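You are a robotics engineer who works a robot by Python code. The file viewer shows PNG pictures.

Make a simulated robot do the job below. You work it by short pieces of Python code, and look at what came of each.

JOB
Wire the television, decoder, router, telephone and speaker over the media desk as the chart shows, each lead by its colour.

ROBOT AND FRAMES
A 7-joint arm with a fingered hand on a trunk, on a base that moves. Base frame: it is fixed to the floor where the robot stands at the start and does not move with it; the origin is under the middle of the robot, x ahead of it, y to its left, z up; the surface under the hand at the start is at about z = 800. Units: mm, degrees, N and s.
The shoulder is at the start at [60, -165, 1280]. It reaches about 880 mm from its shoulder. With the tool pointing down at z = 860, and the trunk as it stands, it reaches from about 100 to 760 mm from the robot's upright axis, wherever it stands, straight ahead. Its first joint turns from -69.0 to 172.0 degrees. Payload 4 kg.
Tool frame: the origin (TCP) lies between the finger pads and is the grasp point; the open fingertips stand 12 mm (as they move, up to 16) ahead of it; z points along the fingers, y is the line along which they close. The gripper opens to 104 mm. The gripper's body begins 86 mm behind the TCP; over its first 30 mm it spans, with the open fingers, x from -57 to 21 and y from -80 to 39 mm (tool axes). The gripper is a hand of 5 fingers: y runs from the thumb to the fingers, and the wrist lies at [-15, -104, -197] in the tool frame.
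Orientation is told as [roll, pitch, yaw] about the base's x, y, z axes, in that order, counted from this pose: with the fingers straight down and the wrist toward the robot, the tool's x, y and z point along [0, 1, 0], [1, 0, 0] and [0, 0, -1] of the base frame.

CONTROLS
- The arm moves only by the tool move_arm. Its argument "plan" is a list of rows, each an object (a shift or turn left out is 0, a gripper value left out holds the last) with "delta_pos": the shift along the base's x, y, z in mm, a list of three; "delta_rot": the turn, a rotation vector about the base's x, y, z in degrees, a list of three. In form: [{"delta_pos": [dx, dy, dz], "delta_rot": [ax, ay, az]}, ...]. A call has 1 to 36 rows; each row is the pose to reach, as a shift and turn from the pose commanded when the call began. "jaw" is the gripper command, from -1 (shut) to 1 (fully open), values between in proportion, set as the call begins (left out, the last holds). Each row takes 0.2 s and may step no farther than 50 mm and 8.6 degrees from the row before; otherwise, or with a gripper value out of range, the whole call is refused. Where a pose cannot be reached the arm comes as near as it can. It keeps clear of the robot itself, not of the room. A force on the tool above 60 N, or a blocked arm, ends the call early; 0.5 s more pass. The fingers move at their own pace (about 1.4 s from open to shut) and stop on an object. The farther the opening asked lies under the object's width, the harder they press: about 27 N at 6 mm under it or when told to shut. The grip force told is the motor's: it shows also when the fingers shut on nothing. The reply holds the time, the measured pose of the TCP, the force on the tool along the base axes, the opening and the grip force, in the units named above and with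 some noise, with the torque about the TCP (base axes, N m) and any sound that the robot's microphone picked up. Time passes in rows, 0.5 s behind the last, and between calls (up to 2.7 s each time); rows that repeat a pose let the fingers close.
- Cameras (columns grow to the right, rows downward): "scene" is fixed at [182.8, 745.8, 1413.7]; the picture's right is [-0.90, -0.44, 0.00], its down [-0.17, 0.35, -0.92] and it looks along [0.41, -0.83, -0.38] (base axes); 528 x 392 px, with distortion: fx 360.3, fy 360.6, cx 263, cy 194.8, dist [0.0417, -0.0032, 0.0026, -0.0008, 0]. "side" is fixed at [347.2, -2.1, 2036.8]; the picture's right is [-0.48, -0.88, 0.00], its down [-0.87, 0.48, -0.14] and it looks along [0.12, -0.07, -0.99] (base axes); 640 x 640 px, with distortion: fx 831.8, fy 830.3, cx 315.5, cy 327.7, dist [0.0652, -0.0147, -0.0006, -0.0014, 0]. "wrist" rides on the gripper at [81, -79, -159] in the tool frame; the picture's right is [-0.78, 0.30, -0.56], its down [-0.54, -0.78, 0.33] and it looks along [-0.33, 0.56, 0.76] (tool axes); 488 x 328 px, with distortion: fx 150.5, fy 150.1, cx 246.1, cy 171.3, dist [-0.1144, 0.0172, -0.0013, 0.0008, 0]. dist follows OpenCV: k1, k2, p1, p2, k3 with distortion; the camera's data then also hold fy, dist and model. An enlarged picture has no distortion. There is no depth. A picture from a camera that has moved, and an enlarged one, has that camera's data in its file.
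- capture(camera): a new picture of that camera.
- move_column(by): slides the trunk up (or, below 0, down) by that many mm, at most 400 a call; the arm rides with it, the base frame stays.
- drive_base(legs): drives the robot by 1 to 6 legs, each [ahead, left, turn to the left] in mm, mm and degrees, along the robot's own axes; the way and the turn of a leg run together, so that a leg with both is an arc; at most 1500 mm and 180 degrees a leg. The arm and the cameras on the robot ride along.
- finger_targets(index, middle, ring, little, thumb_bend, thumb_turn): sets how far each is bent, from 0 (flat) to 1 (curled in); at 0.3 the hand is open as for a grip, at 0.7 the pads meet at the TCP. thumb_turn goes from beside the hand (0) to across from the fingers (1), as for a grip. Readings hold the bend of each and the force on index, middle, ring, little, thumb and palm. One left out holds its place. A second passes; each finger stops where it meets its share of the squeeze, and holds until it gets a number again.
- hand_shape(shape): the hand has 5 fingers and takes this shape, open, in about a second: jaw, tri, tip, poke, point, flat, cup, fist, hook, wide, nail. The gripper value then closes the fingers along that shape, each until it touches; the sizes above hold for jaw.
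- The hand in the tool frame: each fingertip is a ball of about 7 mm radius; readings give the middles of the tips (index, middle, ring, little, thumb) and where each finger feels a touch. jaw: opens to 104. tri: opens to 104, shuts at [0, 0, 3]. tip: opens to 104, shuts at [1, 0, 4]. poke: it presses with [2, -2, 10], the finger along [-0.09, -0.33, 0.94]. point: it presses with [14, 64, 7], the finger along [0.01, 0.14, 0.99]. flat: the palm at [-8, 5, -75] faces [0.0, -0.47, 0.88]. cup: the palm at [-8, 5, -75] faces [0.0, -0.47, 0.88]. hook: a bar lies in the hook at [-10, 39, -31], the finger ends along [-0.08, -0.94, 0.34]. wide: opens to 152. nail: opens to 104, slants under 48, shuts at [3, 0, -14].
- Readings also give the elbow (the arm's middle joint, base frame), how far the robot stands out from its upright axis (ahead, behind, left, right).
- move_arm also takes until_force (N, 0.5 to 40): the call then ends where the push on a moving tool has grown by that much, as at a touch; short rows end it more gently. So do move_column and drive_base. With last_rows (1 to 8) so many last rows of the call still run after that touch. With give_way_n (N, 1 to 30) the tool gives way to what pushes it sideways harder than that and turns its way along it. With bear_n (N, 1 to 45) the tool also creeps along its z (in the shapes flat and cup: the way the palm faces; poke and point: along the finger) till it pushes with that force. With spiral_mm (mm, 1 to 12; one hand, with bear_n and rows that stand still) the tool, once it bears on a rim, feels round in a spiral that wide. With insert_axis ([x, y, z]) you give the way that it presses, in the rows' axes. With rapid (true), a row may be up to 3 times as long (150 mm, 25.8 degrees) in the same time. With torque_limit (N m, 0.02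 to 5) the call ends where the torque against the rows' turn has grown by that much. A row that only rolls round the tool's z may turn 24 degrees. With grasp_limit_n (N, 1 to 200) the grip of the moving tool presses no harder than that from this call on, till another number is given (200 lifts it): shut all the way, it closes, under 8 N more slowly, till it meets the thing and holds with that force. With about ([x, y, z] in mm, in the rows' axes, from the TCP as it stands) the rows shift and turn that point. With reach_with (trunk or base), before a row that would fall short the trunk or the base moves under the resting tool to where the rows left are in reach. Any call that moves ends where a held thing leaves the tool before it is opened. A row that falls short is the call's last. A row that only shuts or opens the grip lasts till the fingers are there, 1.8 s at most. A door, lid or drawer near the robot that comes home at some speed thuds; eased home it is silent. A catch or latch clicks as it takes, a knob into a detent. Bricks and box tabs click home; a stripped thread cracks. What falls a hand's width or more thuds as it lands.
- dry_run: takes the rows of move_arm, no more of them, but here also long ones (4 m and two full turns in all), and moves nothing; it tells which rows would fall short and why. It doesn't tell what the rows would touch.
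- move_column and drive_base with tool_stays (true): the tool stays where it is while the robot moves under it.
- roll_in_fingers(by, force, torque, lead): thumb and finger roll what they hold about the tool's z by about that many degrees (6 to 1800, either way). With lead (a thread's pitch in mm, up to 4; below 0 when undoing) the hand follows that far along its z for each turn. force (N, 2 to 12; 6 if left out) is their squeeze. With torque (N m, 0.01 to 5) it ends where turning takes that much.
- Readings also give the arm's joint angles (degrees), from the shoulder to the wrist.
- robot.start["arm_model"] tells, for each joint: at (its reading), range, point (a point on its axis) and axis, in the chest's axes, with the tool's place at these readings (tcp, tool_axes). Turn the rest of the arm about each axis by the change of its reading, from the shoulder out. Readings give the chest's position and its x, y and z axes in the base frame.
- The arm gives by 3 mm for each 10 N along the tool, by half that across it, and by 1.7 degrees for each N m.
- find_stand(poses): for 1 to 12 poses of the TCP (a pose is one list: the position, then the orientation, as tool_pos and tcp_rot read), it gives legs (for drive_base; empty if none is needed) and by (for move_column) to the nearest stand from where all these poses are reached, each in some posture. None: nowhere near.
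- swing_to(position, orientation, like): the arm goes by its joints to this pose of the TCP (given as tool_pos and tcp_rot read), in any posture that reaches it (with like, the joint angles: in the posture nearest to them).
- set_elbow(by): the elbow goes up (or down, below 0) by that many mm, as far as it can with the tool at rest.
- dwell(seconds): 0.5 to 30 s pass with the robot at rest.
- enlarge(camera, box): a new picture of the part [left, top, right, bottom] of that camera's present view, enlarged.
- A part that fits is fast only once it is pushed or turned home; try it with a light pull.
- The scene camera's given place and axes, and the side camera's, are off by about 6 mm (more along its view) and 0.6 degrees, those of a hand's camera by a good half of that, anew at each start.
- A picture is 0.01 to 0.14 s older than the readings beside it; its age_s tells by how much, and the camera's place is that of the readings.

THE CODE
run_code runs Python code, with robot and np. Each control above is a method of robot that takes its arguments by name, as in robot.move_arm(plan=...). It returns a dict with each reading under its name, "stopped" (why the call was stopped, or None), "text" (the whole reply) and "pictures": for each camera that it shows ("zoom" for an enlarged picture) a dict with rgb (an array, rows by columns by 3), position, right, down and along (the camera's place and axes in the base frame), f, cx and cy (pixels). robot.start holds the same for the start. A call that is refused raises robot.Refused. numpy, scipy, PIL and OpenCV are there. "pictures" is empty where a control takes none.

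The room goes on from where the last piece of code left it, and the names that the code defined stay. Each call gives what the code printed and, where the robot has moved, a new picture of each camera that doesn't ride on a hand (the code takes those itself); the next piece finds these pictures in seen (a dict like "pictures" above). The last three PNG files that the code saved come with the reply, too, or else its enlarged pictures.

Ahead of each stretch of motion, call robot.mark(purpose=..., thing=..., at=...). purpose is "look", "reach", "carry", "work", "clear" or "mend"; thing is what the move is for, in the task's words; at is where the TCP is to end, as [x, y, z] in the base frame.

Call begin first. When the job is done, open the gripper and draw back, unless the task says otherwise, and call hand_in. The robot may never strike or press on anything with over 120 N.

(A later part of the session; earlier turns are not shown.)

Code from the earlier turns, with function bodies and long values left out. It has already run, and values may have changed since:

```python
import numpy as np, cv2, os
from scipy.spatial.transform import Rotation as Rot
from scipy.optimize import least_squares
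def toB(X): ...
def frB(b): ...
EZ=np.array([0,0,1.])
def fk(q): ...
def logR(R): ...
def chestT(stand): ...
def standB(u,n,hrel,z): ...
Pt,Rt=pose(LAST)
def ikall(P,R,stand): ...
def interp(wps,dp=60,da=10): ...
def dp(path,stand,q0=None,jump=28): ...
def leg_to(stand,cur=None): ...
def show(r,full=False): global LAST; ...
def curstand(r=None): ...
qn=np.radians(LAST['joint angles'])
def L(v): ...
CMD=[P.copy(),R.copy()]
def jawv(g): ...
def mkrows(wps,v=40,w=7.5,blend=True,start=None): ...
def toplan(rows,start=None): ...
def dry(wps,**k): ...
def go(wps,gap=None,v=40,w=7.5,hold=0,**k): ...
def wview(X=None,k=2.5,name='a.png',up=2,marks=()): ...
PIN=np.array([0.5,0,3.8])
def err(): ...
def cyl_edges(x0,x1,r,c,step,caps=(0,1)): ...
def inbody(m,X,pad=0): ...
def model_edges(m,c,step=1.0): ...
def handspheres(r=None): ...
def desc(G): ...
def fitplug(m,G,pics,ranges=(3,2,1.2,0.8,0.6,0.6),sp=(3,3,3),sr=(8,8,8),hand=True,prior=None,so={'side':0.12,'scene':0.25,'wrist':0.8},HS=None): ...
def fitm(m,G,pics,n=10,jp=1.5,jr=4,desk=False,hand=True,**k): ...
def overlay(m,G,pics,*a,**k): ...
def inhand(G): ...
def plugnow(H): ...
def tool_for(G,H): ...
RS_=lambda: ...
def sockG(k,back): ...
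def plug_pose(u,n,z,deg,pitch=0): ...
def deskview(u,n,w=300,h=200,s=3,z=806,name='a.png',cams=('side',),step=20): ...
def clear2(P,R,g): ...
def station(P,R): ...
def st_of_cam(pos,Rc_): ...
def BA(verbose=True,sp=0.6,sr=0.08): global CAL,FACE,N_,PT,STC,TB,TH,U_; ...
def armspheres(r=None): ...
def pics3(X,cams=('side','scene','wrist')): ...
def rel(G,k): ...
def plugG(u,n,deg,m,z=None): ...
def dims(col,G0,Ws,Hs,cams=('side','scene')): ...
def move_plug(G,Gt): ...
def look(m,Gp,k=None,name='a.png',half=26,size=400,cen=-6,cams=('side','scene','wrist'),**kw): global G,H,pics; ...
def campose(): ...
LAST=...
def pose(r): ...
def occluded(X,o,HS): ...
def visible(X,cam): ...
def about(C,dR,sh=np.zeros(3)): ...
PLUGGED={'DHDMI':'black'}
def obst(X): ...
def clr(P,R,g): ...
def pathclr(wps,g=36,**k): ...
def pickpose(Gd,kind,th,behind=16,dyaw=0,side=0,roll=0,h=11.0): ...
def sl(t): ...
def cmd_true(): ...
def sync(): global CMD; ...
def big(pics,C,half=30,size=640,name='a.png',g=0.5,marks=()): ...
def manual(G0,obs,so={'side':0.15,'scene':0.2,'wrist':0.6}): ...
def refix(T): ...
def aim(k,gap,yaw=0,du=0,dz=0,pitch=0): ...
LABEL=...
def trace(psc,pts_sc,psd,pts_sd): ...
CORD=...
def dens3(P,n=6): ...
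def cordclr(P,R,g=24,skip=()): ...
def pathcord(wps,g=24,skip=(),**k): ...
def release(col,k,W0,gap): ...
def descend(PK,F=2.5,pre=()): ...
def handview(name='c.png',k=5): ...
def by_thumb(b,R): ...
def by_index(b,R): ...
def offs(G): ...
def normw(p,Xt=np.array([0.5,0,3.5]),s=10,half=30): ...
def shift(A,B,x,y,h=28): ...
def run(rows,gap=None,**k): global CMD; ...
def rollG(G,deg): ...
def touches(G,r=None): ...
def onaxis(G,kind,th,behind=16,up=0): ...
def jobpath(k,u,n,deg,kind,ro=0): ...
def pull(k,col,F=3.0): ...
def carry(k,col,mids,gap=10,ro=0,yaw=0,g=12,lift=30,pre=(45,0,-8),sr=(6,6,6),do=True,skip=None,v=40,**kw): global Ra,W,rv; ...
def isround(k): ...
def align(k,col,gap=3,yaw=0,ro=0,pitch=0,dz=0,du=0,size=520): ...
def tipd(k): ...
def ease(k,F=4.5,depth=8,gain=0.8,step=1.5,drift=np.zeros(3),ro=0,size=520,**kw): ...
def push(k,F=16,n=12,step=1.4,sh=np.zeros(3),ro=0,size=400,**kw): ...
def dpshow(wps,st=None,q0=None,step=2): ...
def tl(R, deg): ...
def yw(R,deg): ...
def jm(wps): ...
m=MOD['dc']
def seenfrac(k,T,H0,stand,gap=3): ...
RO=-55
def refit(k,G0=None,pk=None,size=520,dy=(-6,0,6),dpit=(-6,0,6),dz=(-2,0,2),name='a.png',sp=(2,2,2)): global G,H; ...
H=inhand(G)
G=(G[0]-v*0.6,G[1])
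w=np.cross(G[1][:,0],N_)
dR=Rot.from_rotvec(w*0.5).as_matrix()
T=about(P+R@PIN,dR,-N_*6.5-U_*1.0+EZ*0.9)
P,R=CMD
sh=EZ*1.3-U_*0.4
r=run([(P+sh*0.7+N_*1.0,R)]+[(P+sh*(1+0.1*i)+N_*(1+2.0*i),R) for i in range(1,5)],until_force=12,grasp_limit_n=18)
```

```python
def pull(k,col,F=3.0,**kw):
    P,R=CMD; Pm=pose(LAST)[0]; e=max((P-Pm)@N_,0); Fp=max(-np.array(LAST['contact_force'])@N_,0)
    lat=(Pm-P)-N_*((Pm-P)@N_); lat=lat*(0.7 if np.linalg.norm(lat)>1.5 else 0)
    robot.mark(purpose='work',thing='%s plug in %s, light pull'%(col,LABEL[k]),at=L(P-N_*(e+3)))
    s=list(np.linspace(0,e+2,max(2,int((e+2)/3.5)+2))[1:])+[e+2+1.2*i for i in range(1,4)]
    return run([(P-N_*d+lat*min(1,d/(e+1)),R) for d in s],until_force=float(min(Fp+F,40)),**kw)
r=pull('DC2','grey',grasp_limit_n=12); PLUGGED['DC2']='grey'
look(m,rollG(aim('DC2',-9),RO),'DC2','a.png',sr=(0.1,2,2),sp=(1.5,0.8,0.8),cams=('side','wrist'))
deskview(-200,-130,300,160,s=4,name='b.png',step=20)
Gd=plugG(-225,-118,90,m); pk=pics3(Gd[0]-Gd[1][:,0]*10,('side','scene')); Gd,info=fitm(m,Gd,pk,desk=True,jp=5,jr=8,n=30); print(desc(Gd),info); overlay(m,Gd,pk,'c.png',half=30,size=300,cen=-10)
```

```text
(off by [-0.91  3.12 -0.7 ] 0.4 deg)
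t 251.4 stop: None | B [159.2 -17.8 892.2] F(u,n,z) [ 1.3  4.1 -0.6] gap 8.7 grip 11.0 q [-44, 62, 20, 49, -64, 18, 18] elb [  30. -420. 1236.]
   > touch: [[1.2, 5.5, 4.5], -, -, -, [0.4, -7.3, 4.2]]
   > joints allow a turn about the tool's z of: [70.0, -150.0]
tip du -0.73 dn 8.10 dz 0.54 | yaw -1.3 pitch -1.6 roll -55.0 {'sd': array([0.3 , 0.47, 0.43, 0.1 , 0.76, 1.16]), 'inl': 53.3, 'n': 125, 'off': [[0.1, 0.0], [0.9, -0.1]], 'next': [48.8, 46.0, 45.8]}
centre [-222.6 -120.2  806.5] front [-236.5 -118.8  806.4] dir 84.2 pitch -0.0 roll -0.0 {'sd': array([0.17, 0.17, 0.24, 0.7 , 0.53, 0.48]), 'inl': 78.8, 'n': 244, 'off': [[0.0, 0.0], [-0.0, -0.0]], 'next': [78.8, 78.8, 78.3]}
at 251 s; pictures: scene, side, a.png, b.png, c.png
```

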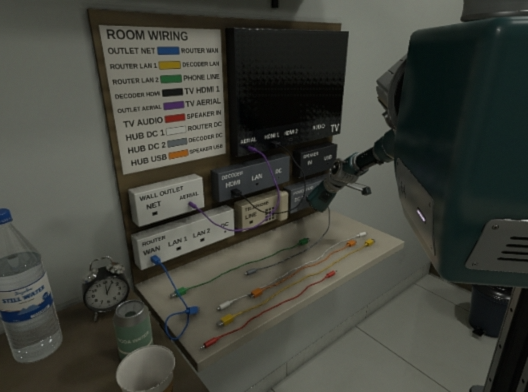

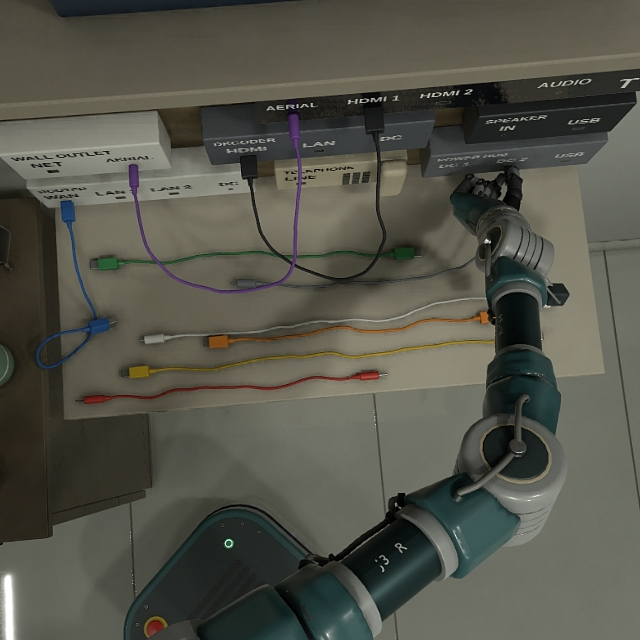

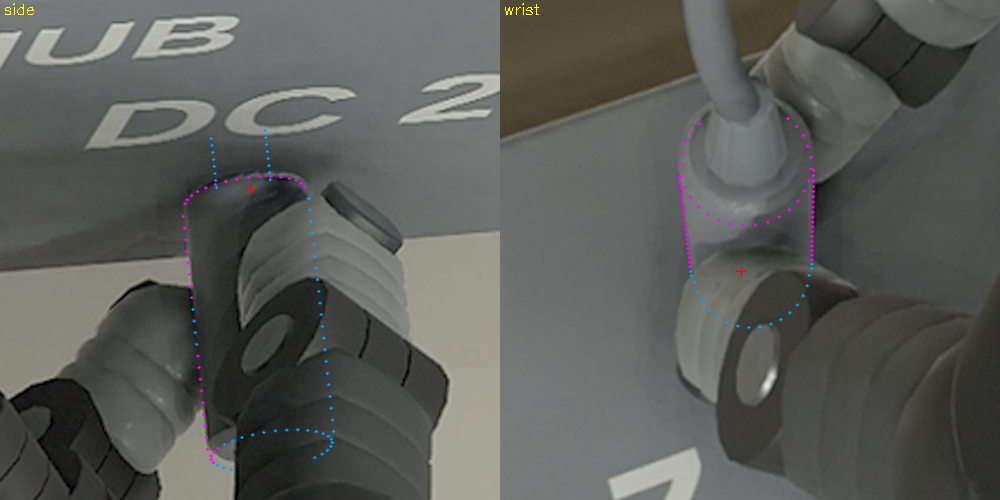

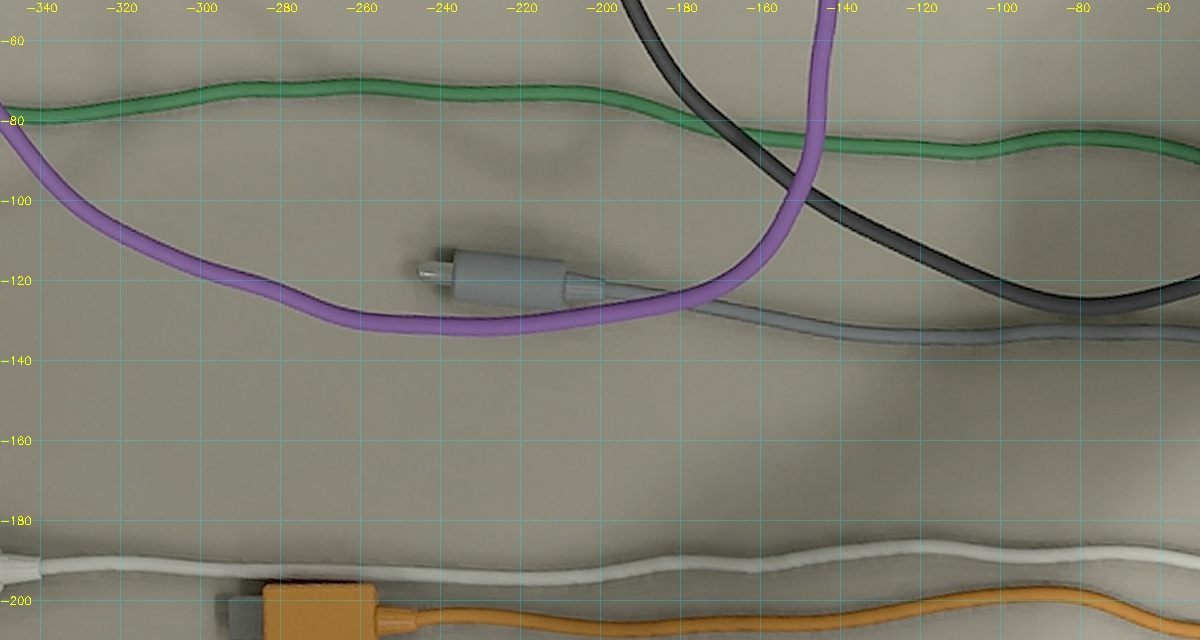

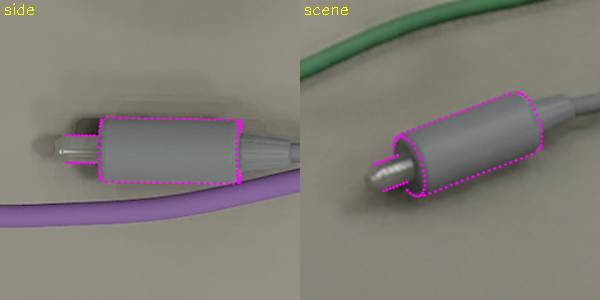

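```python
Pn=pose(LAST)[0]
W0=[(Pn-CMD[1][:,2]*42+EZ*8,CMD[1])]
r=release('grey','DC2',W0,22)
Gp=aim('DC2',-9); pk=pics3(Gp[0],('side','scene')); 
if pk: G1,info=fitm(m,Gp,pk,sr=(0.1,2,2),sp=(2,.5,.5)); print(rel(G1,'DC2'),info); overlay(m,G1,pk,'b.png',half=26,size=400,cen=-10)
Gd=plugG(213.5,-187.3,-103,m); PK=pickpose(Gd,'B',38,behind=16,h=7.5,roll=-1.5)
CORD['grey']=np.array([[166,-40,889],[160,-80,865],[140,-115,825],[100,-133,803],[0,-135,802],[-120,-134,802],[-200,-122,804.]])
Ra=CMD[1]; rv=logR(PK[1]@Ra.T); print(np.degrees(np.linalg.norm(rv)))
W=[(frB([175,-150,905]),sl(0.45)),(PK[0]+EZ*50,sl(0.92)),(PK[0]+EZ*20,PK[1])]
print(pathclr(W,g=22)); print(pathcord(W,g=22,skip=('blue','purple'))); print(clr(*PK,22)); dry(W)
H0=(PK[1].T@(Gd[0]-PK[0]),PK[1].T@Gd[1]); st=curstand()
for ro in (0,-15,-30,-45):
    T1=tool_for(rollG(aim('DC1',50),ro),H0); T2=tool_for(rollG(aim('DC1',-9),ro),H0)
    v,Q=dp(interp([PK,(PK[0]+EZ*40,PK[1]),T1,T2],80,12),st); print(ro,round(v),None if Q is None else Q[-1].round(),clr(*T2,10),cordclr(*T2),seenfrac('DC1',tool_for(rollG(aim('DC1',3),ro),H0),H0,st))
```

```text
(off by [2.01 0.02 0.19] 0.4 deg)
t 255.3 stop: None | B [140.4 -51.  915.6] F(u,n,z) [0.2 1.2 0. ] gap 24.4 grip 0.1 q [-68, 64, 28, 66, -77, 8, 44] elb [  56. -442. 1293.]
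   > joints allow a turn about the tool's z of: [280.0, 0.0]
tip du -0.01 dn 8.65 dz -0.01 | yaw -1.4 pitch 0.4 roll 0.0 {'sd': array([0.31, 0.24, 0.48, 0.1 , 1.76, 0.77]), 'inl': 51.3, 'n': 85, 'off': [[-0.0, 0.0], [0.0, 0.0]], 'next': [51.2, 51.1, 51.1]}
112.77484201312822
[12.7, 15.0, 23.6, 34.9, 47.5, 60.4, 72.9, 80.8, 81.2, 81.4, 82.9, 85.2, 88.1, 91.6, 91.7, 89.3, 88.0]
{'black': [105, 105, 106, 109, 112, 117, 122, 128, 128, 127, 126, 124, 120, 117, 113, 109, 108], 'grey': [21, 19, 19, 22, 27, 35, 44, 48, 47, 48, 49, 48, 49, 52, 50, 44, 40]}
(89.4, 3, 5.7)
17 rows: every row is in reach
0 -99 None (5.4, 2, 89.4) {'black': (125, 3), 'purple': (221, 3), 'blue': (501, 0), 'grey': (39, 10)} [[9, 3, -5], [2, 0, -4]]
-15 16 [-18.  61.   9.  19. -29.  59.  -1.] (5.4, 2, 82.6) {'black': (116, 9), 'purple': (206, 9), 'blue': (493, 3), 'grey': (45, 10)} [[12, 5, -1], [0, -4, -5]]
-30 10 [ -23.   47.   49.   45.   92.  -50. -162.] (5.4, 2, 75.7) {'black': (98, 12), 'purple': (189, 12), 'blue': (473, 9), 'grey': (53, 10)} [[16, 11, 6], [-7, -3, -6]]
-45 26 [ -36.   52.   33.   57.   88.  -30. -146.] (5.4, 2, 69.2) {'black': (69, 13), 'purple': (167, 13), 'blue': (454, 9), 'grey': (61, 10)} [[15, 9, 1], [-8, -10, -4]]
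at 255 s; pictures: scene, side, b.png
```

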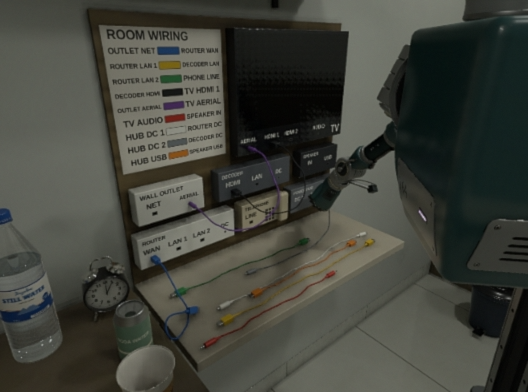

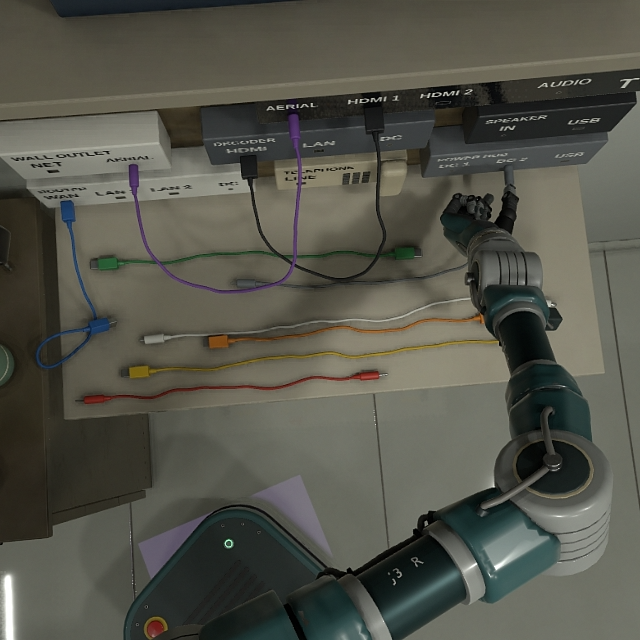

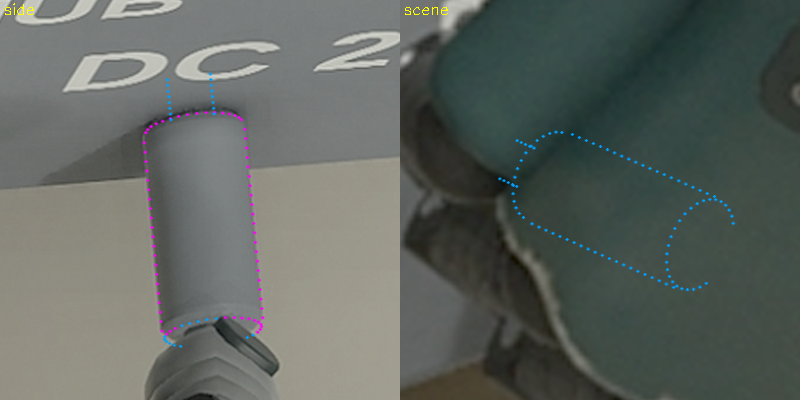

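```python
J2={'greyL':('DDC',-222,-120,84,'A',50),'greenL':('LAN2',-426,-74,90,'A'),'greenR':('LINE',10,-95,-90,'B'),'whiteL':('RDC',-364,-192,90,'A',40),'whiteR':('DC1',213,-187,-103,'B'),'yellowL':('LAN1',-388,-239,90,'A'),'yellowR':('DLAN',10,-240,-90,'B'),'blue':('NET',-420,-180,-10,'B')}
PP={k:interp(jobpath(*a),100,15) for k,a in J2.items()}; out=[]
for u in (-250,-220,-190,-160):
  for n in (-740,-715,-690):
    for h in (20,27,34):
      for z in (1320,1360):
        s=standB(u,n,h,z); v=[round(float(dp(p,s,jump=32)[0])) for p in PP.values()]; out.append((min(v),u,n,h,z,v))
out.sort(reverse=True); print(list(PP)); [print(o) for o in out[:12]];
```

```text
['greyL', 'greenL', 'greenR', 'whiteL', 'whiteR', 'yellowL', 'yellowR', 'blue']
(14, -250, -715, 20, 1320, [35, 14, 41, 27, 30, 14, 22, 42])
(14, -250, -740, 34, 1360, [40, 14, 42, 30, 23, 17, 29, 43])
(14, -250, -740, 27, 1320, [37, 14, 44, 30, 22, 16, 24, 43])
(13, -220, -715, 27, 1320, [32, 13, 39, 25, 28, 14, 20, 42])
(13, -250, -715, 27, 1360, [38, 13, 46, 26, 27, 17, 26, 42])
(12, -190, -715, 34, 1320, [28, 12, 37, 24, 16, 14, 18, 41])
(12, -220, -740, 34, 1320, [35, 12, 42, 29, 24, 16, 22, 42])
(12, -250, -690, 20, 1360, [35, 12, 43, 25, 32, 13, 25, 42])
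(12, -250, -715, 34, 1360, [37, 12, 46, 29, 21, 14, 25, 38])
(11, -190, -690, 27, 1320, [25, 11, 33, 19, 21, 12, 16, 41])
(11, -220, -690, 20, 1320, [29, 11, 36, 21, 31, 11, 18, 42])
(11, -250, -740, 34, 1320, [37, 11, 43, 31, 20, 13, 23, 38])
at 255 s; pictures: none, as the robot has not moved
```

```python
s=standB(-250,-715,27,1360); leg=leg_to(s); print(leg)
robot.mark(purpose='reach',thing='white plug, right end',at=L(PK[0]))
r=robot.drive_base(legs=[leg],tool_stays=True); show(r); sync(); st=curstand(); print(toB(np.array([st[0],st[1],0])).round(),st[2]-np.degrees(TH),st[3])
Ra=CMD[1]; rv=logR(PK[1]@Ra.T)
W=[(frB([175,-150,905]),sl(0.45)),(PK[0]+EZ*50,sl(0.92)),(PK[0]+EZ*20,PK[1])]
print(pathclr(W,g=22)); print(pathcord(W,g=22,skip=('blue','purple'))); dry(W); dpshow([tuple(CMD)]+W+[PK],step=3)
for ro in (0,-15,-30):
    T1=tool_for(rollG(aim('DC1',50),ro),H0); T2=tool_for(rollG(aim('DC1',-9),ro),H0)
    v,Q=dp(interp([PK,(PK[0]+EZ*40,PK[1]),T1,T2],80,12),st); print(ro,round(v),None if Q is None else Q[-1].round(),seenfrac('DC1',tool_for(rollG(aim('DC1',3),ro),H0),H0,st))
```

```text
[-37.18759350301924, -73.59505523074988, -17.098972898132875]
t 258.4 stop: None | B [134.  -49.3 917.1] F(u,n,z) [ 0.6 -0.1  0.1] gap 24.4 grip 0.1 q [-25, 63, 6, 83, -140, 32, 87] elb [ 161. -482. 1211.]
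[-250. -707.    0.] 27.39897289813287 1360.8
[18.2, 17.8, 24.1, 34.6, 46.9, 60.1, 72.8, 80.8, 81.2, 81.4, 82.9, 85.2, 88.0, 91.6, 91.7, 89.3, 88.0]
{'black': [99, 100, 102, 105, 110, 115, 122, 128, 128, 127, 126, 123, 120, 117, 113, 109, 108], 'grey': [27, 23, 22, 23, 27, 35, 44, 47, 47, 48, 49, 48, 49, 52, 50, 44, 40]}
17 rows: would fall short: row 6, 7, 8 (row 6: joint 5 at its end (1 is at the shoulder); short by 7.0 mm and 3.0 degrees; another posture of the arm reaches the last pose; with reach_with the robot looks for a place from which the rows are in reach)
margin -99.0
[134. -49. 917.] [ -24.   59.    8.   82. -138.   34.   81.] 26 best 62
[ 159. -110.  910.] [160.  97. 146.  91. -13. -38.  16.] 1 best 53
[ 182. -157.  896.] [166. 100. 136.  93. -13. -57.  44.] 4 best 51
[ 202. -179.  869.] [ -28.   56.   -6.   87.  163.   64. -139.] 1 best 48
[ 209. -186.  810.] [  58.   61. -142.   72. -156.   63.  -75.] 5 best 51
[ 209. -186.  810.] [  58.   61. -142.   72. -156.   63.  -75.] 5 best 51
0 28 [ -3.  56.  -1.  45. -40.  51.  15.] [[9, 3, -5], [2, 0, -4]]
-15 27 [-10.  55.   6.  59. -64.  38.  28.] [[12, 5, -1], [0, -4, -5]]
-30 41 [ -12.   59.   -0.   69.   91.  -28. -131.] [[16, 11, 6], [-7, -3, -6]]
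at 258 s; pictures: scene, side
```

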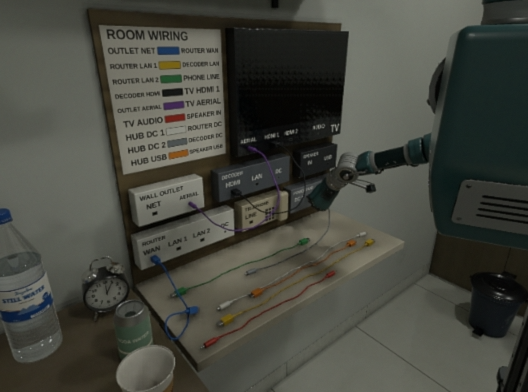

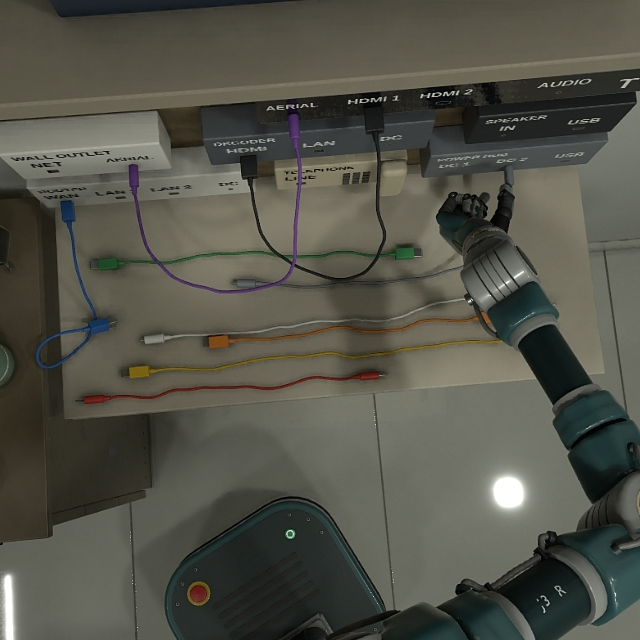

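```python
am=robot.start['arm_model']; print(type(am), am.keys() if isinstance(am,dict) else len(am))
js=am['joints'] if isinstance(am,dict) and 'joints' in am else am
PP=np.array([j['point'] for j in js],float)
def fkW(q,stand=None):
    c,Rc=chestT(stand or curstand()); P,R,pts,_=fk(np.radians(q)); return c+Rc@P,Rc@R,toB(pts@Rc.T+c)
qn=np.array(LAST['joint angles']); P,R,_=fkW(qn); print(toB(P).round(1),toB(CMD[0]).round(1))
Pt=PK[0]+EZ*50; Q,E=ikall(Pt,PK[1],st); Qd=np.degrees(Q); sel=np.where((Qd[:,5]<0)&(np.abs(Qd[:,2])<60))[0]
for i in sel[::max(1,len(sel)//8)]:
    qs=[qn+(Qd[i]-qn)*t for t in np.linspace(0,1,13)]; Ts=[fkW(q) for q in qs]
    print(Qd[i].round(),'clr',min(clr(P,R,22)[0] for P,R,_ in Ts[1:]),'low',min(clr(P,R,22)[2] for P,R,_ in Ts),'cord',min(min(v[0] for v in cordclr(P,R).values()) for P,R,_ in Ts),[toB(P).round().astype(int).tolist() for P,R,_ in Ts[2:-1:3]])
```

```text
<class 'dict'> dict_keys(['at', 'range', 'point', 'axis', 'slides', 'tcp', 'tool_axes'])
Traceback (most recent call last):
  File "code160", line 3, in <module>
    PP=np.array([j['point'] for j in js],float)
                 ~^^^^^^^^^
TypeError: string indices must be integers, not 'str'
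at 258 s; pictures: none, as the robot has not moved
```

```python
PP=np.array(am['point'],float)
def fkW(q,stand=None):
    c,Rc=chestT(stand or curstand()); P,R,pts,_=fk(np.radians(q)); return c+Rc@P,Rc@R,toB(pts@Rc.T+c)
qn=np.array(LAST['joint angles']); P,R,_=fkW(qn); print(toB(P).round(1),toB(CMD[0]).round(1))
Pt=PK[0]+EZ*50; Q,E=ikall(Pt,PK[1],st); Qd=np.degrees(Q); sel=np.where((Qd[:,5]<0)&(np.abs(Qd[:,2])<60))[0]
for i in sel[::max(1,len(sel)//8)]:
    qs=[qn+(Qd[i]-qn)*t for t in np.linspace(0,1,13)]; Ts=[fkW(q) for q in qs]
    print(i,Qd[i].round(),'clr',min(clr(P,R,22)[0] for P,R,_ in Ts[1:]),'low',min(clr(P,R,22)[2] for P,R,_ in Ts),'cord',min(min(v[0] for v in cordclr(P,R).values()) for P,R,_ in Ts),[toB(P).round().astype(int).tolist() for P,R,_ in Ts[2:-1:3]])
```

```text
[129.7 -47.4 922.6] [134.  -49.3 917.1]
55 [ -2.  72. -50.  83.   4. -72.  76.] clr -16.3 low 55.6 cord 9 [[42, -40, 910], [1, -25, 922], [67, -36, 907], [178, -133, 867]]
59 [-18.  64. -22.  83.  -4. -72.  64.] clr -14.7 low 55.6 cord 11 [[58, -38, 917], [33, -20, 942], [103, -34, 932], [191, -133, 877]]
63 [-23.  54.  -6.  83. -12. -71.  53.] clr -8.3 low 55.6 cord 28 [[64, -36, 922], [49, -16, 956], [123, -33, 951], [199, -134, 885]]
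67 [-23.  44.   6.  83. -20. -67.  42.] clr -8.3 low 55.6 cord 36 [[67, -33, 926], [58, -11, 967], [137, -34, 966], [206, -136, 891]]
71 [-21.  34.  17.  83. -27. -63.  31.] clr -9.0 low 55.7 cord 36 [[69, -29, 930], [65, -7, 979], [148, -34, 980], [211, -139, 897]]
75 [-16.  24.  27.  83. -33. -58.  20.] clr -9.0 low 55.7 cord 36 [[70, -25, 936], [72, -1, 992], [159, -34, 994], [216, -140, 902]]
79 [-10.  15.  37.  83. -39. -51.   9.] clr -9.0 low 55.7 cord 36 [[72, -19, 943], [80, 7, 1009], [171, -33, 1011], [221, -142, 907]]
83 [ -3.   8.  48.  83. -43. -44.  -2.] clr -9.5 low 55.7 cord 36 [[74, -11, 954], [91, 17, 1032], [187, -31, 1032], [227, -144, 913]]
87 [  5.   2.  60.  83. -45. -36. -14.] clr -10.7 low 55.7 cord 36 [[76, -2, 968], [105, 27, 1062], [208, -30, 1057], [236, -146, 920]]
at 258 s; pictures: none, as the robot has not moved
```

```python
def wristpath(qa,qb,line,sched,n=16):
    """sched: (t,J5,J6) knots; the TCP follows the line (t,B point) knots"""
    S=np.array(sched,float); Ln=np.array([np.r_[t,b] for t,b in line]); out=[]; x=qa[:4].copy(); qs=[]
    for t in np.linspace(0,1,n+1)[1:]:
        j5=np.interp(t,S[:,0],S[:,1]); j6=np.interp(t,S[:,0],S[:,2]); j7=(qa[4]+qa[6])*(1-t)+(qb[4]+qb[6])*t-j5
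        Pt=frB([np.interp(t,Ln[:,0],Ln[:,i]) for i in (1,2,3)]); j3=qa[2]*(1-t)+qb[2]*t
        s=least_squares(lambda x:np.r_[fkW(np.r_[x,j5,j6,j7])[0]-Pt,(x[2]-j3)*0.3],x); x=s.x; q=np.r_[x,j5,j6,j7]; qs.append(q); out.append((Pt,fkW(q)[1]))
    return out,np.array(qs)
qb=Qd[65]; print(qb.round())
line=[(0,toB(CMD[0])),(0.2,[140,-105,925]),(0.6,[175,-170,905]),(1,toB(PK[0]+EZ*45))]
Wp,qs=wristpath(qn,qb,line,[(0,qn[4],qn[5]),(0.2,-105,27),(0.42,-45,18),(0.55,-25,0),(1,qb[4],qb[5])],n=12)
Wp[-1]=(Wp[-1][0],PK[1]); W=Wp+[(PK[0]+EZ*20,PK[1])]
print(qs.round()[::2]); print(pathclr(W,g=22)); print([clr(P,R,22)[2] for P,R in W]); print(pathcord(W,g=22,skip=('blue','purple'))); dry(W)
```

```text
[-24.  49.   0.  83. -16. -69.  47.]
[[ -35.   72.    5.   85. -125.   30.   79.]
 [ -57.  108.   -6.   86.  -91.   25.   59.]
 [ -60.  116.  -16.   83.  -46.   18.   28.]
 [ -64.  120.  -24.   92.  -24.   -5.   20.]
 [ -66.   80.    7.   94.  -21.  -31.   31.]
 [ -35.   55.    1.   89.  -18.  -56.   42.]]
[20.8, 27.1, 34.3, 41.9, 48.2, 51.8, 56.7, 68.7, 86.1, 98.6, 105.6, 109.7, 113.1, 115.7, 115.4, 114.2, 112.9, 111.8, 110.6, 109.7, 106.6, 104.0, 102.1, 100.9, 98.5, 96.6, 95.2, 94.4, 93.2, 89.7, 87.8, 88.0]
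[91.2, 95.7, 98.3, 96.1, 92.9, 86.7, 79.8, 67.7, 64.3, 61.9, 57.4, 50.7, 25.7]
{'black': [100, 101, 102, 104, 102, 99, 96, 112, 128, 139, 149, 154, 154, 153, 152, 152, 152, 153, 155, 156, 158, 160, 163, 164, 159, 152, 144, 133, 120, 108, 106, 108], 'grey': [30, 32, 34, 36, 39, 42, 47, 57, 68, 74, 76, 75, 74, 72, 71, 70, 69, 68, 66, 64, 62, 60, 59, 59, 58, 56, 55, 54, 54, 52, 47, 40]}
32 rows: every row is in reach
at 258 s; pictures: scene, side
```

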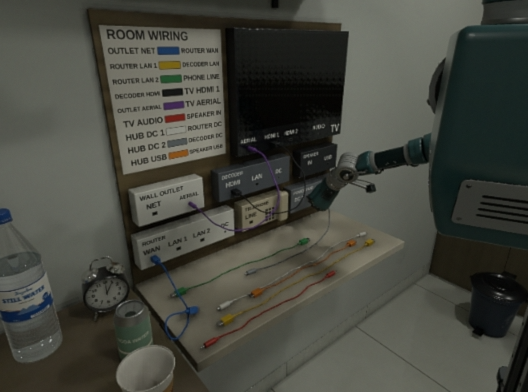

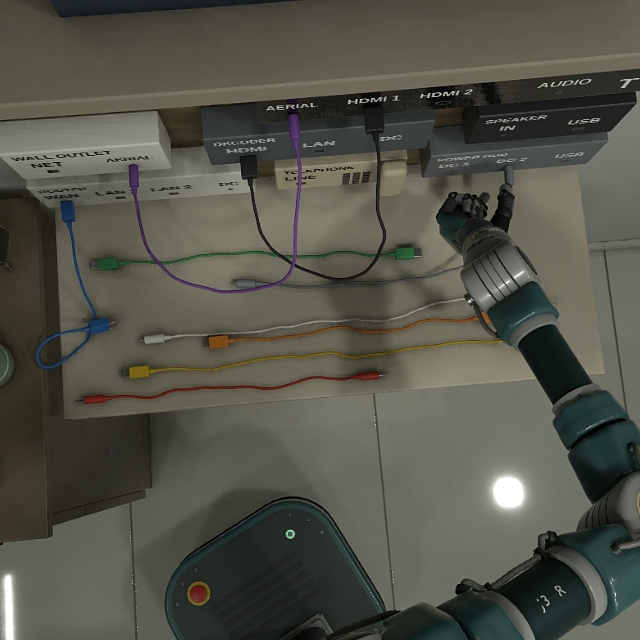

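```python
Ra=CMD[1]; rv=logR(PK[1]@Ra.T); res=[]
for t in (0.15,0.3,0.45):
  for a in (-30,-15,15,25,35):
    W=[(frB([138,-85,922]),tl(sl(t*0.4),a*0.4)),(frB([160,-140,915]),tl(sl(t),a)),(PK[0]+EZ*50,sl(0.92)),(PK[0]+EZ*20,PK[1])]
    rows=mkrows(W); d=robot.dry_run(plan=toplan(rows)); print(t,a,len(rows),min(clr(P,R,22)[2] for P,R in rows[:-2]),d['text'].split('\n')[0][:110])
```

```text
0.15 -30 20 46.0 every row is in reach
0.15 -15 18 45.7 would fall short: row 9, 10, 11, 12, 13, 14, 15, 16, 17, 18 (row 9: joint 5 at its end (1 is at the shoulder);
0.15 15 18 45.4 every row is in reach
0.15 25 19 36.1 every row is in reach
0.15 35 20 17.0 every row is in reach
0.3 -30 19 46.1 would fall short: row 12, 13, 14, 15, 16, 17, 18, 19 (row 12: joint 5 at its end (1 is at the shoulder); short
0.3 -15 18 45.4 would fall short: row 8, 9, 10, 11, 12, 13, 14, 15, 16, 17, 18 (row 8: joint 5 at its end (1 is at the shoulde
0.3 15 18 45.4 every row is in reach
0.3 25 19 33.1 every row is in reach
0.3 35 20 9.2 every row is in reach
0.45 -30 19 45.9 would fall short: row 12, 13, 14, 15, 16, 17, 18, 19 (row 12: joint 5, 7 at its end (1 is at the shoulder); sh
0.45 -15 18 45.5 would fall short: row 9, 10, 11, 12, 13, 14, 15, 16, 17, 18 (row 9: joint 5 at its end (1 is at the shoulder);
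0.45 15 18 45.5 every row is in reach
0.45 25 19 28.2 every row is in reach
0.45 35 20 -1.3 every row is in reach
at 258 s; pictures: scene, side
```

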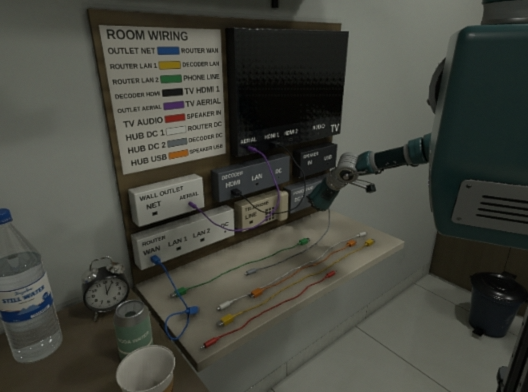

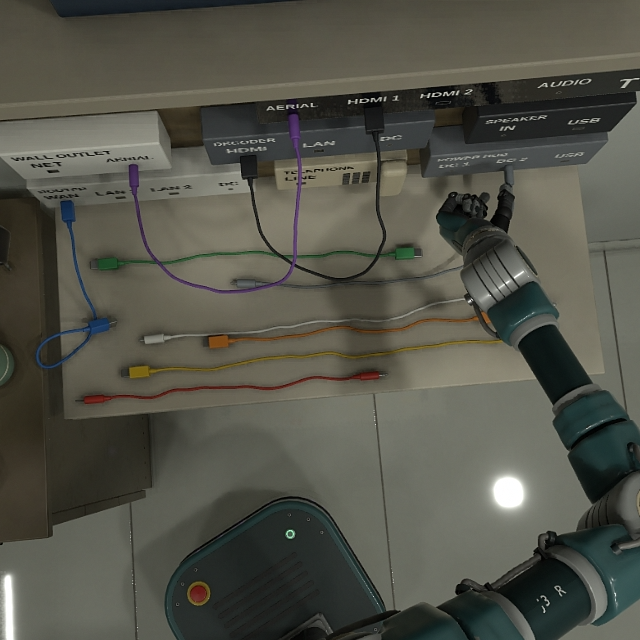

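```python
t,a=0.2,20
W=[(frB([138,-85,925]),tl(sl(t*0.4),a*0.4)),(frB([160,-140,920]),tl(sl(t),a)),(PK[0]+EZ*50,sl(0.92)),(PK[0]+EZ*22,PK[1])]
pc=pathcord(W,g=22,skip=('blue','purple')); print(pc)
if dry(W) and min(pc['grey'])>12:
    r=go(W,gap=21)
    Gd=plugG(213.5,-187.3,-103,m); pk=pics3(Gd[0]-Gd[1][:,0]*10); Gd,info=fitm(m,Gd,pk,desk=True,jp=3,n=20); print(desc(Gd),info['inl'],offs(Gd)); overlay(m,Gd,pk,'b.png',half=30,size=400,cen=-10)
    wview(Gd[0]-Gd[1][:,0]*14,k=3,name='a.png')
```

```text
{'black': [97, 93, 96, 106, 117, 120, 121, 124, 127, 132, 130, 127, 124, 120, 117, 113, 109, 107], 'grey': [30, 34, 37, 41, 49, 51, 49, 48, 47, 48, 48, 48, 48, 49, 52, 50, 45, 41]}
18 rows: every row is in reach
   (off by [ 2.2  -2.42 -2.73] 0.3 deg)
t 263.2 stop: None | B [ 211.1 -188.7  829.5] F(u,n,z) [0.4 0.6 0.2] gap 20.7 grip 0.1 q [44, 0, 113, 78, -156, 12, 42] elb [-223. -367. 1110.]
   > joints allow a turn about the tool's z of: [90.0, -10.0]
centre [ 212.7 -187.6  806.5] front [ 226.4 -190.5  806.5] dir -102.0 pitch -0.1 roll 0.0 133.5 tips [[-11.5, 16.1, 21.1], [-12.8, -19.5, 20.6]] | pinch line above axis 20.89
at 263 s; pictures: scene, side, b.png, a.png
```

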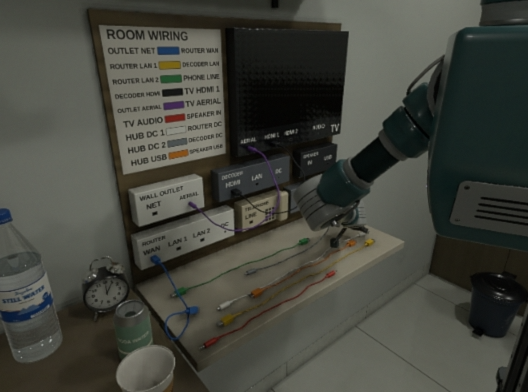

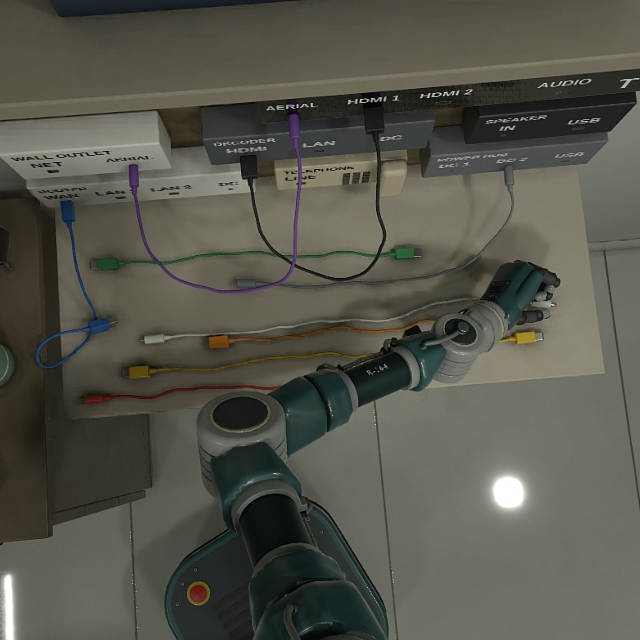

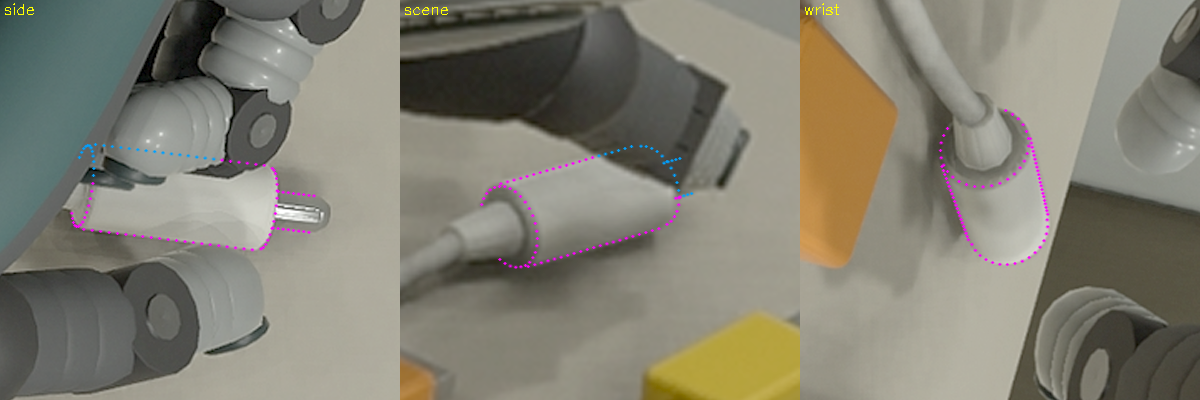

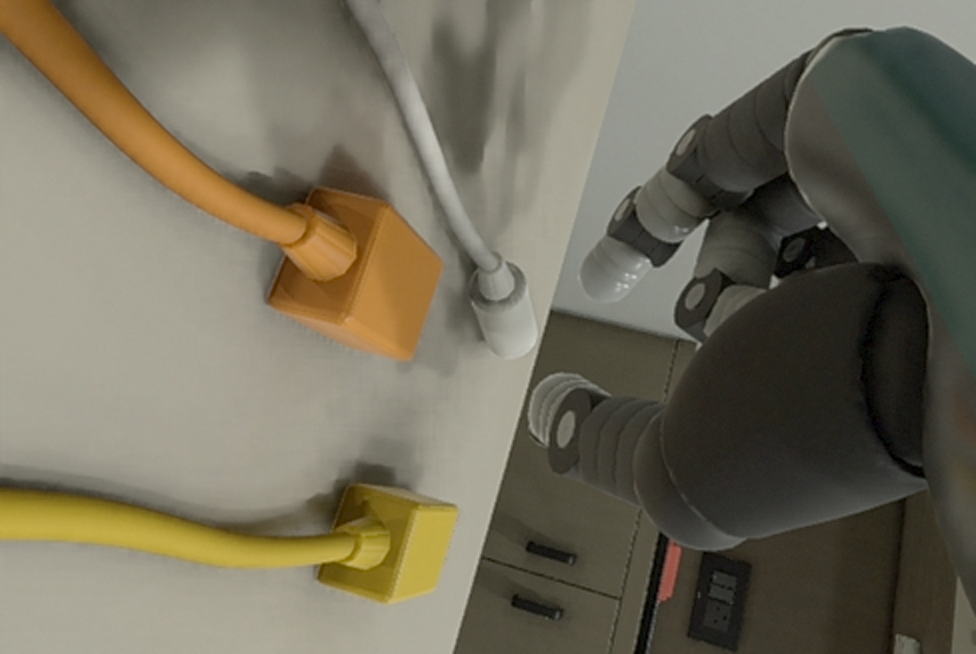

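```python
PK=pickpose(Gd,'B',38,behind=17.5,h=7.5,roll=-1.0)
CMD[0]=CMD[0]+0.5*(pose(LAST)[0]-CMD[0])
r=descend(PK,F=3); print(offs(Gd))
Pn,Rn=pose(LAST); print(((Pn+Rn@PIN-Gd[0])@Gd[1]).round(1))
H0=(PK[1].T@(Gd[0]-PK[0]),PK[1].T@Gd[1]); H=H0
for ro in (0,-20):
    carry('DC1','white',[((150,-160,868),0.5)],gap=8,ro=ro,lift=22,pre=(40,3,-3),do=False,skip=('purple','blue'))
```

```text
(off by [ 1.23 -0.24 -0.63] 0.3 deg)
t 264.5 stop: None | B [ 207.6 -185.9  813.1] F(u,n,z) [-0.1  1.3  0.5] gap 20.7 grip 0.0 q [43, 0, 114, 74, -144, 10, 30] elb [-216. -372. 1105.]
   > joints allow a turn about the tool's z of: [80.0, -10.0]
   (resynced, off by 7.0 mm 0.4 deg)
t 266.4 stop: stopped in row 7: the force on the tool changed by as much as was asked; the commanded pose now lies on the row's line, as far along as the tool got | B [ 209.1 -184.4  810.1] F(u,n,z) [-0.1  0.6  1.9] gap 21.9 grip 0.2 q [42, 1, 113, 73, -144, 10, 30] elb [-212. -375. 1102.]
   > touch: [-, -, -, -, [3.0, -22.4, 12.0]]
   > joints allow a turn about the tool's z of: [80.0, -10.0]
   > stopped in row 7: the force on the tool changed by as much as was asked; the commanded pose now lies on the row's line, as far along as the tool got
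[0.0, 0.1, 0.0, 0.1, 1.5, 0.0] [[215.4, -168.0, 807.9], [207.7, -203.7, 808.9]]
tips [[-15.4, 19.7, 1.4], [-15.6, -16.8, 2.4]] | pinch line above axis 1.96
[-15.5   2.4   0.9]
turn 102 [88.6, 91.8, 92.2, 90.7, 90.2, 91.6, 94.4, 94.7, 87.3, 77.6, 70.0, 65.1, 55.3, 49.5, 44.2, 34.5, 23.7]
{'black': [108, 119, 132, 143, 150, 154, 151, 147, 139, 132, 125, 119, 115, 111, 110, 113, 117], 'grey': [39, 40, 39, 39, 39, 38, 40, 38, 35, 32, 34, 30, 33, 40, 42, 43, 43]}
margin 13.5 [  23.   26.   78.   51. -136.   88.   17.]
17 rows: every row is in reach
turn 103 [88.6, 90.9, 91.2, 89.7, 89.1, 90.4, 93.3, 95.3, 87.9, 78.1, 70.3, 65.2, 55.7, 50.1, 47.7, 34.6, 23.7]
{'black': [108, 116, 126, 134, 139, 143, 143, 137, 129, 120, 112, 104, 97, 92, 90, 95, 100], 'grey': [39, 39, 37, 36, 37, 36, 37, 37, 33, 30, 32, 33, 35, 43, 50, 51, 51]}
margin 10.4 [  10.   22.   58.   68. -132.   74.   25.]
17 rows: every row is in reach
at 266 s; pictures: scene, side
```

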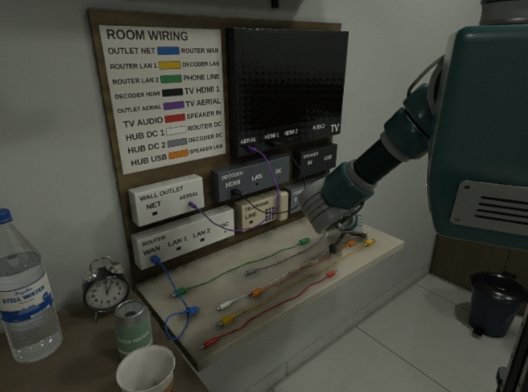

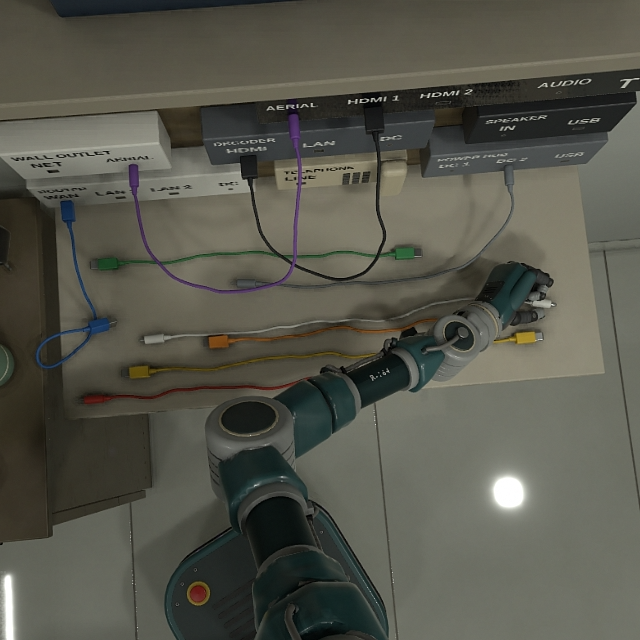

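```python
r=run([(CMD[0]-EZ*0.9-Gd[1][:,0]*1.0,CMD[1])]*4,gap=0,grasp_limit_n=9); print(r['finger forces'])
look(m,Gd,None,'b.png',sr=(0.1,4,4),sp=(2,2,1),size=300); print(offs(G),touches(G))
RO=-10
if min(r['finger forces'][0],r['finger forces'][4])>1.5:
    carry('DC1','white',[((150,-160,868),0.5)],gap=7,ro=RO,lift=22,pre=(40,3,-3),sr=(0.1,6,6),skip=('purple','blue'))
```

```text
(off by [1.5  0.66 1.3 ] 0.4 deg)
t 267.8 stop: None | B [ 206.9 -184.8  810.5] F(u,n,z) [0.8 0.  3.4] gap 8.9 grip 9.4 q [42, 0, 113, 73, -143, 10, 30] elb [-213. -378. 1102.]
   > mean force: [0.6, -0.7, 2.92]
   > touch: [[0.7, 7.7, 6.2], -, -, -, [0.7, -6.1, 2.7]]
   > joints allow a turn about the tool's z of: [80.0, -20.0]
[10.4, 0.1, 0.1, 0.0, 7.4, 0.0]
centre [ 212.5 -184.2  806.5] front [ 226.2 -186.9  807.1] dir -101.1 pitch 2.7 roll -0.0 {'sd': array([0.22, 0.23, 0.53, 0.1 , 0.81, 0.64]), 'inl': 67.6, 'n': 156, 'off': [[-0.0, 0.0], [0.3, -0.2]], 'next': [65.3, 52.2, 50.4]}
tips [[-17.0, 9.2, 0.7], [-17.7, -14.0, 2.9]] | pinch line above axis 1.55 [[-14.8, 6.0, -0.1], [-17.7, -7.8, 1.9]]
turn 101 [88.4, 91.2, 91.3, 89.6, 89.4, 91.3, 94.8, 91.9, 81.4, 71.8, 65.5, 56.0, 48.8, 45.3, 33.2, 21.7]
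{'black': [107, 118, 130, 139, 145, 148, 145, 140, 131, 123, 115, 109, 104, 103, 107, 111], 'grey': [38, 39, 37, 38, 37, 37, 39, 36, 31, 32, 32, 33, 39, 46, 46, 46]}
margin 10.9 [  22.   22.   73.   60. -142.   85.   20.]
16 rows: every row is in reach
   (off by [2.34 0.66 0.07] 0.1 deg)
t 271.4 stop: None | B [ 89.4 -34.5 894.4] F(u,n,z) [ 1.2 -0.2 -0.6] gap 9.4 grip 4.2 q [20, 22, 70, 62, -139, 84, 22] elb [ -53. -411. 1076.]
   > touch: [[1.7, 6.9, 3.8], -, -, -, [0.6, -5.4, 2.7]]
   > joints allow a turn about the tool's z of: [230.0, -150.0]
[4.1, 0.0, 0.0, 0.0, 4.1, 0.1]
tip du 5.52 dn -6.63 dz 2.07 | yaw -3.1 pitch 1.6 roll -10.0 {'sd': array([0.3 , 0.18, 0.54, 0.1 , 0.71, 0.91]), 'inl': 67.6, 'n': 123, 'off': [[0.0, -0.0], [0.0, 0.0], [0.1, -0.1]], 'next': [59.4, 57.1, 56.9]}
tips [[-17.4, 11.2, -0.3], [-16.3, -11.5, 0.8]] | pinch line above axis 0.27 [[-17.5, 7.2, -0.3], [-17.1, -5.1, 1.0]]
at 271 s; pictures: scene, side, b.png, a.png
```

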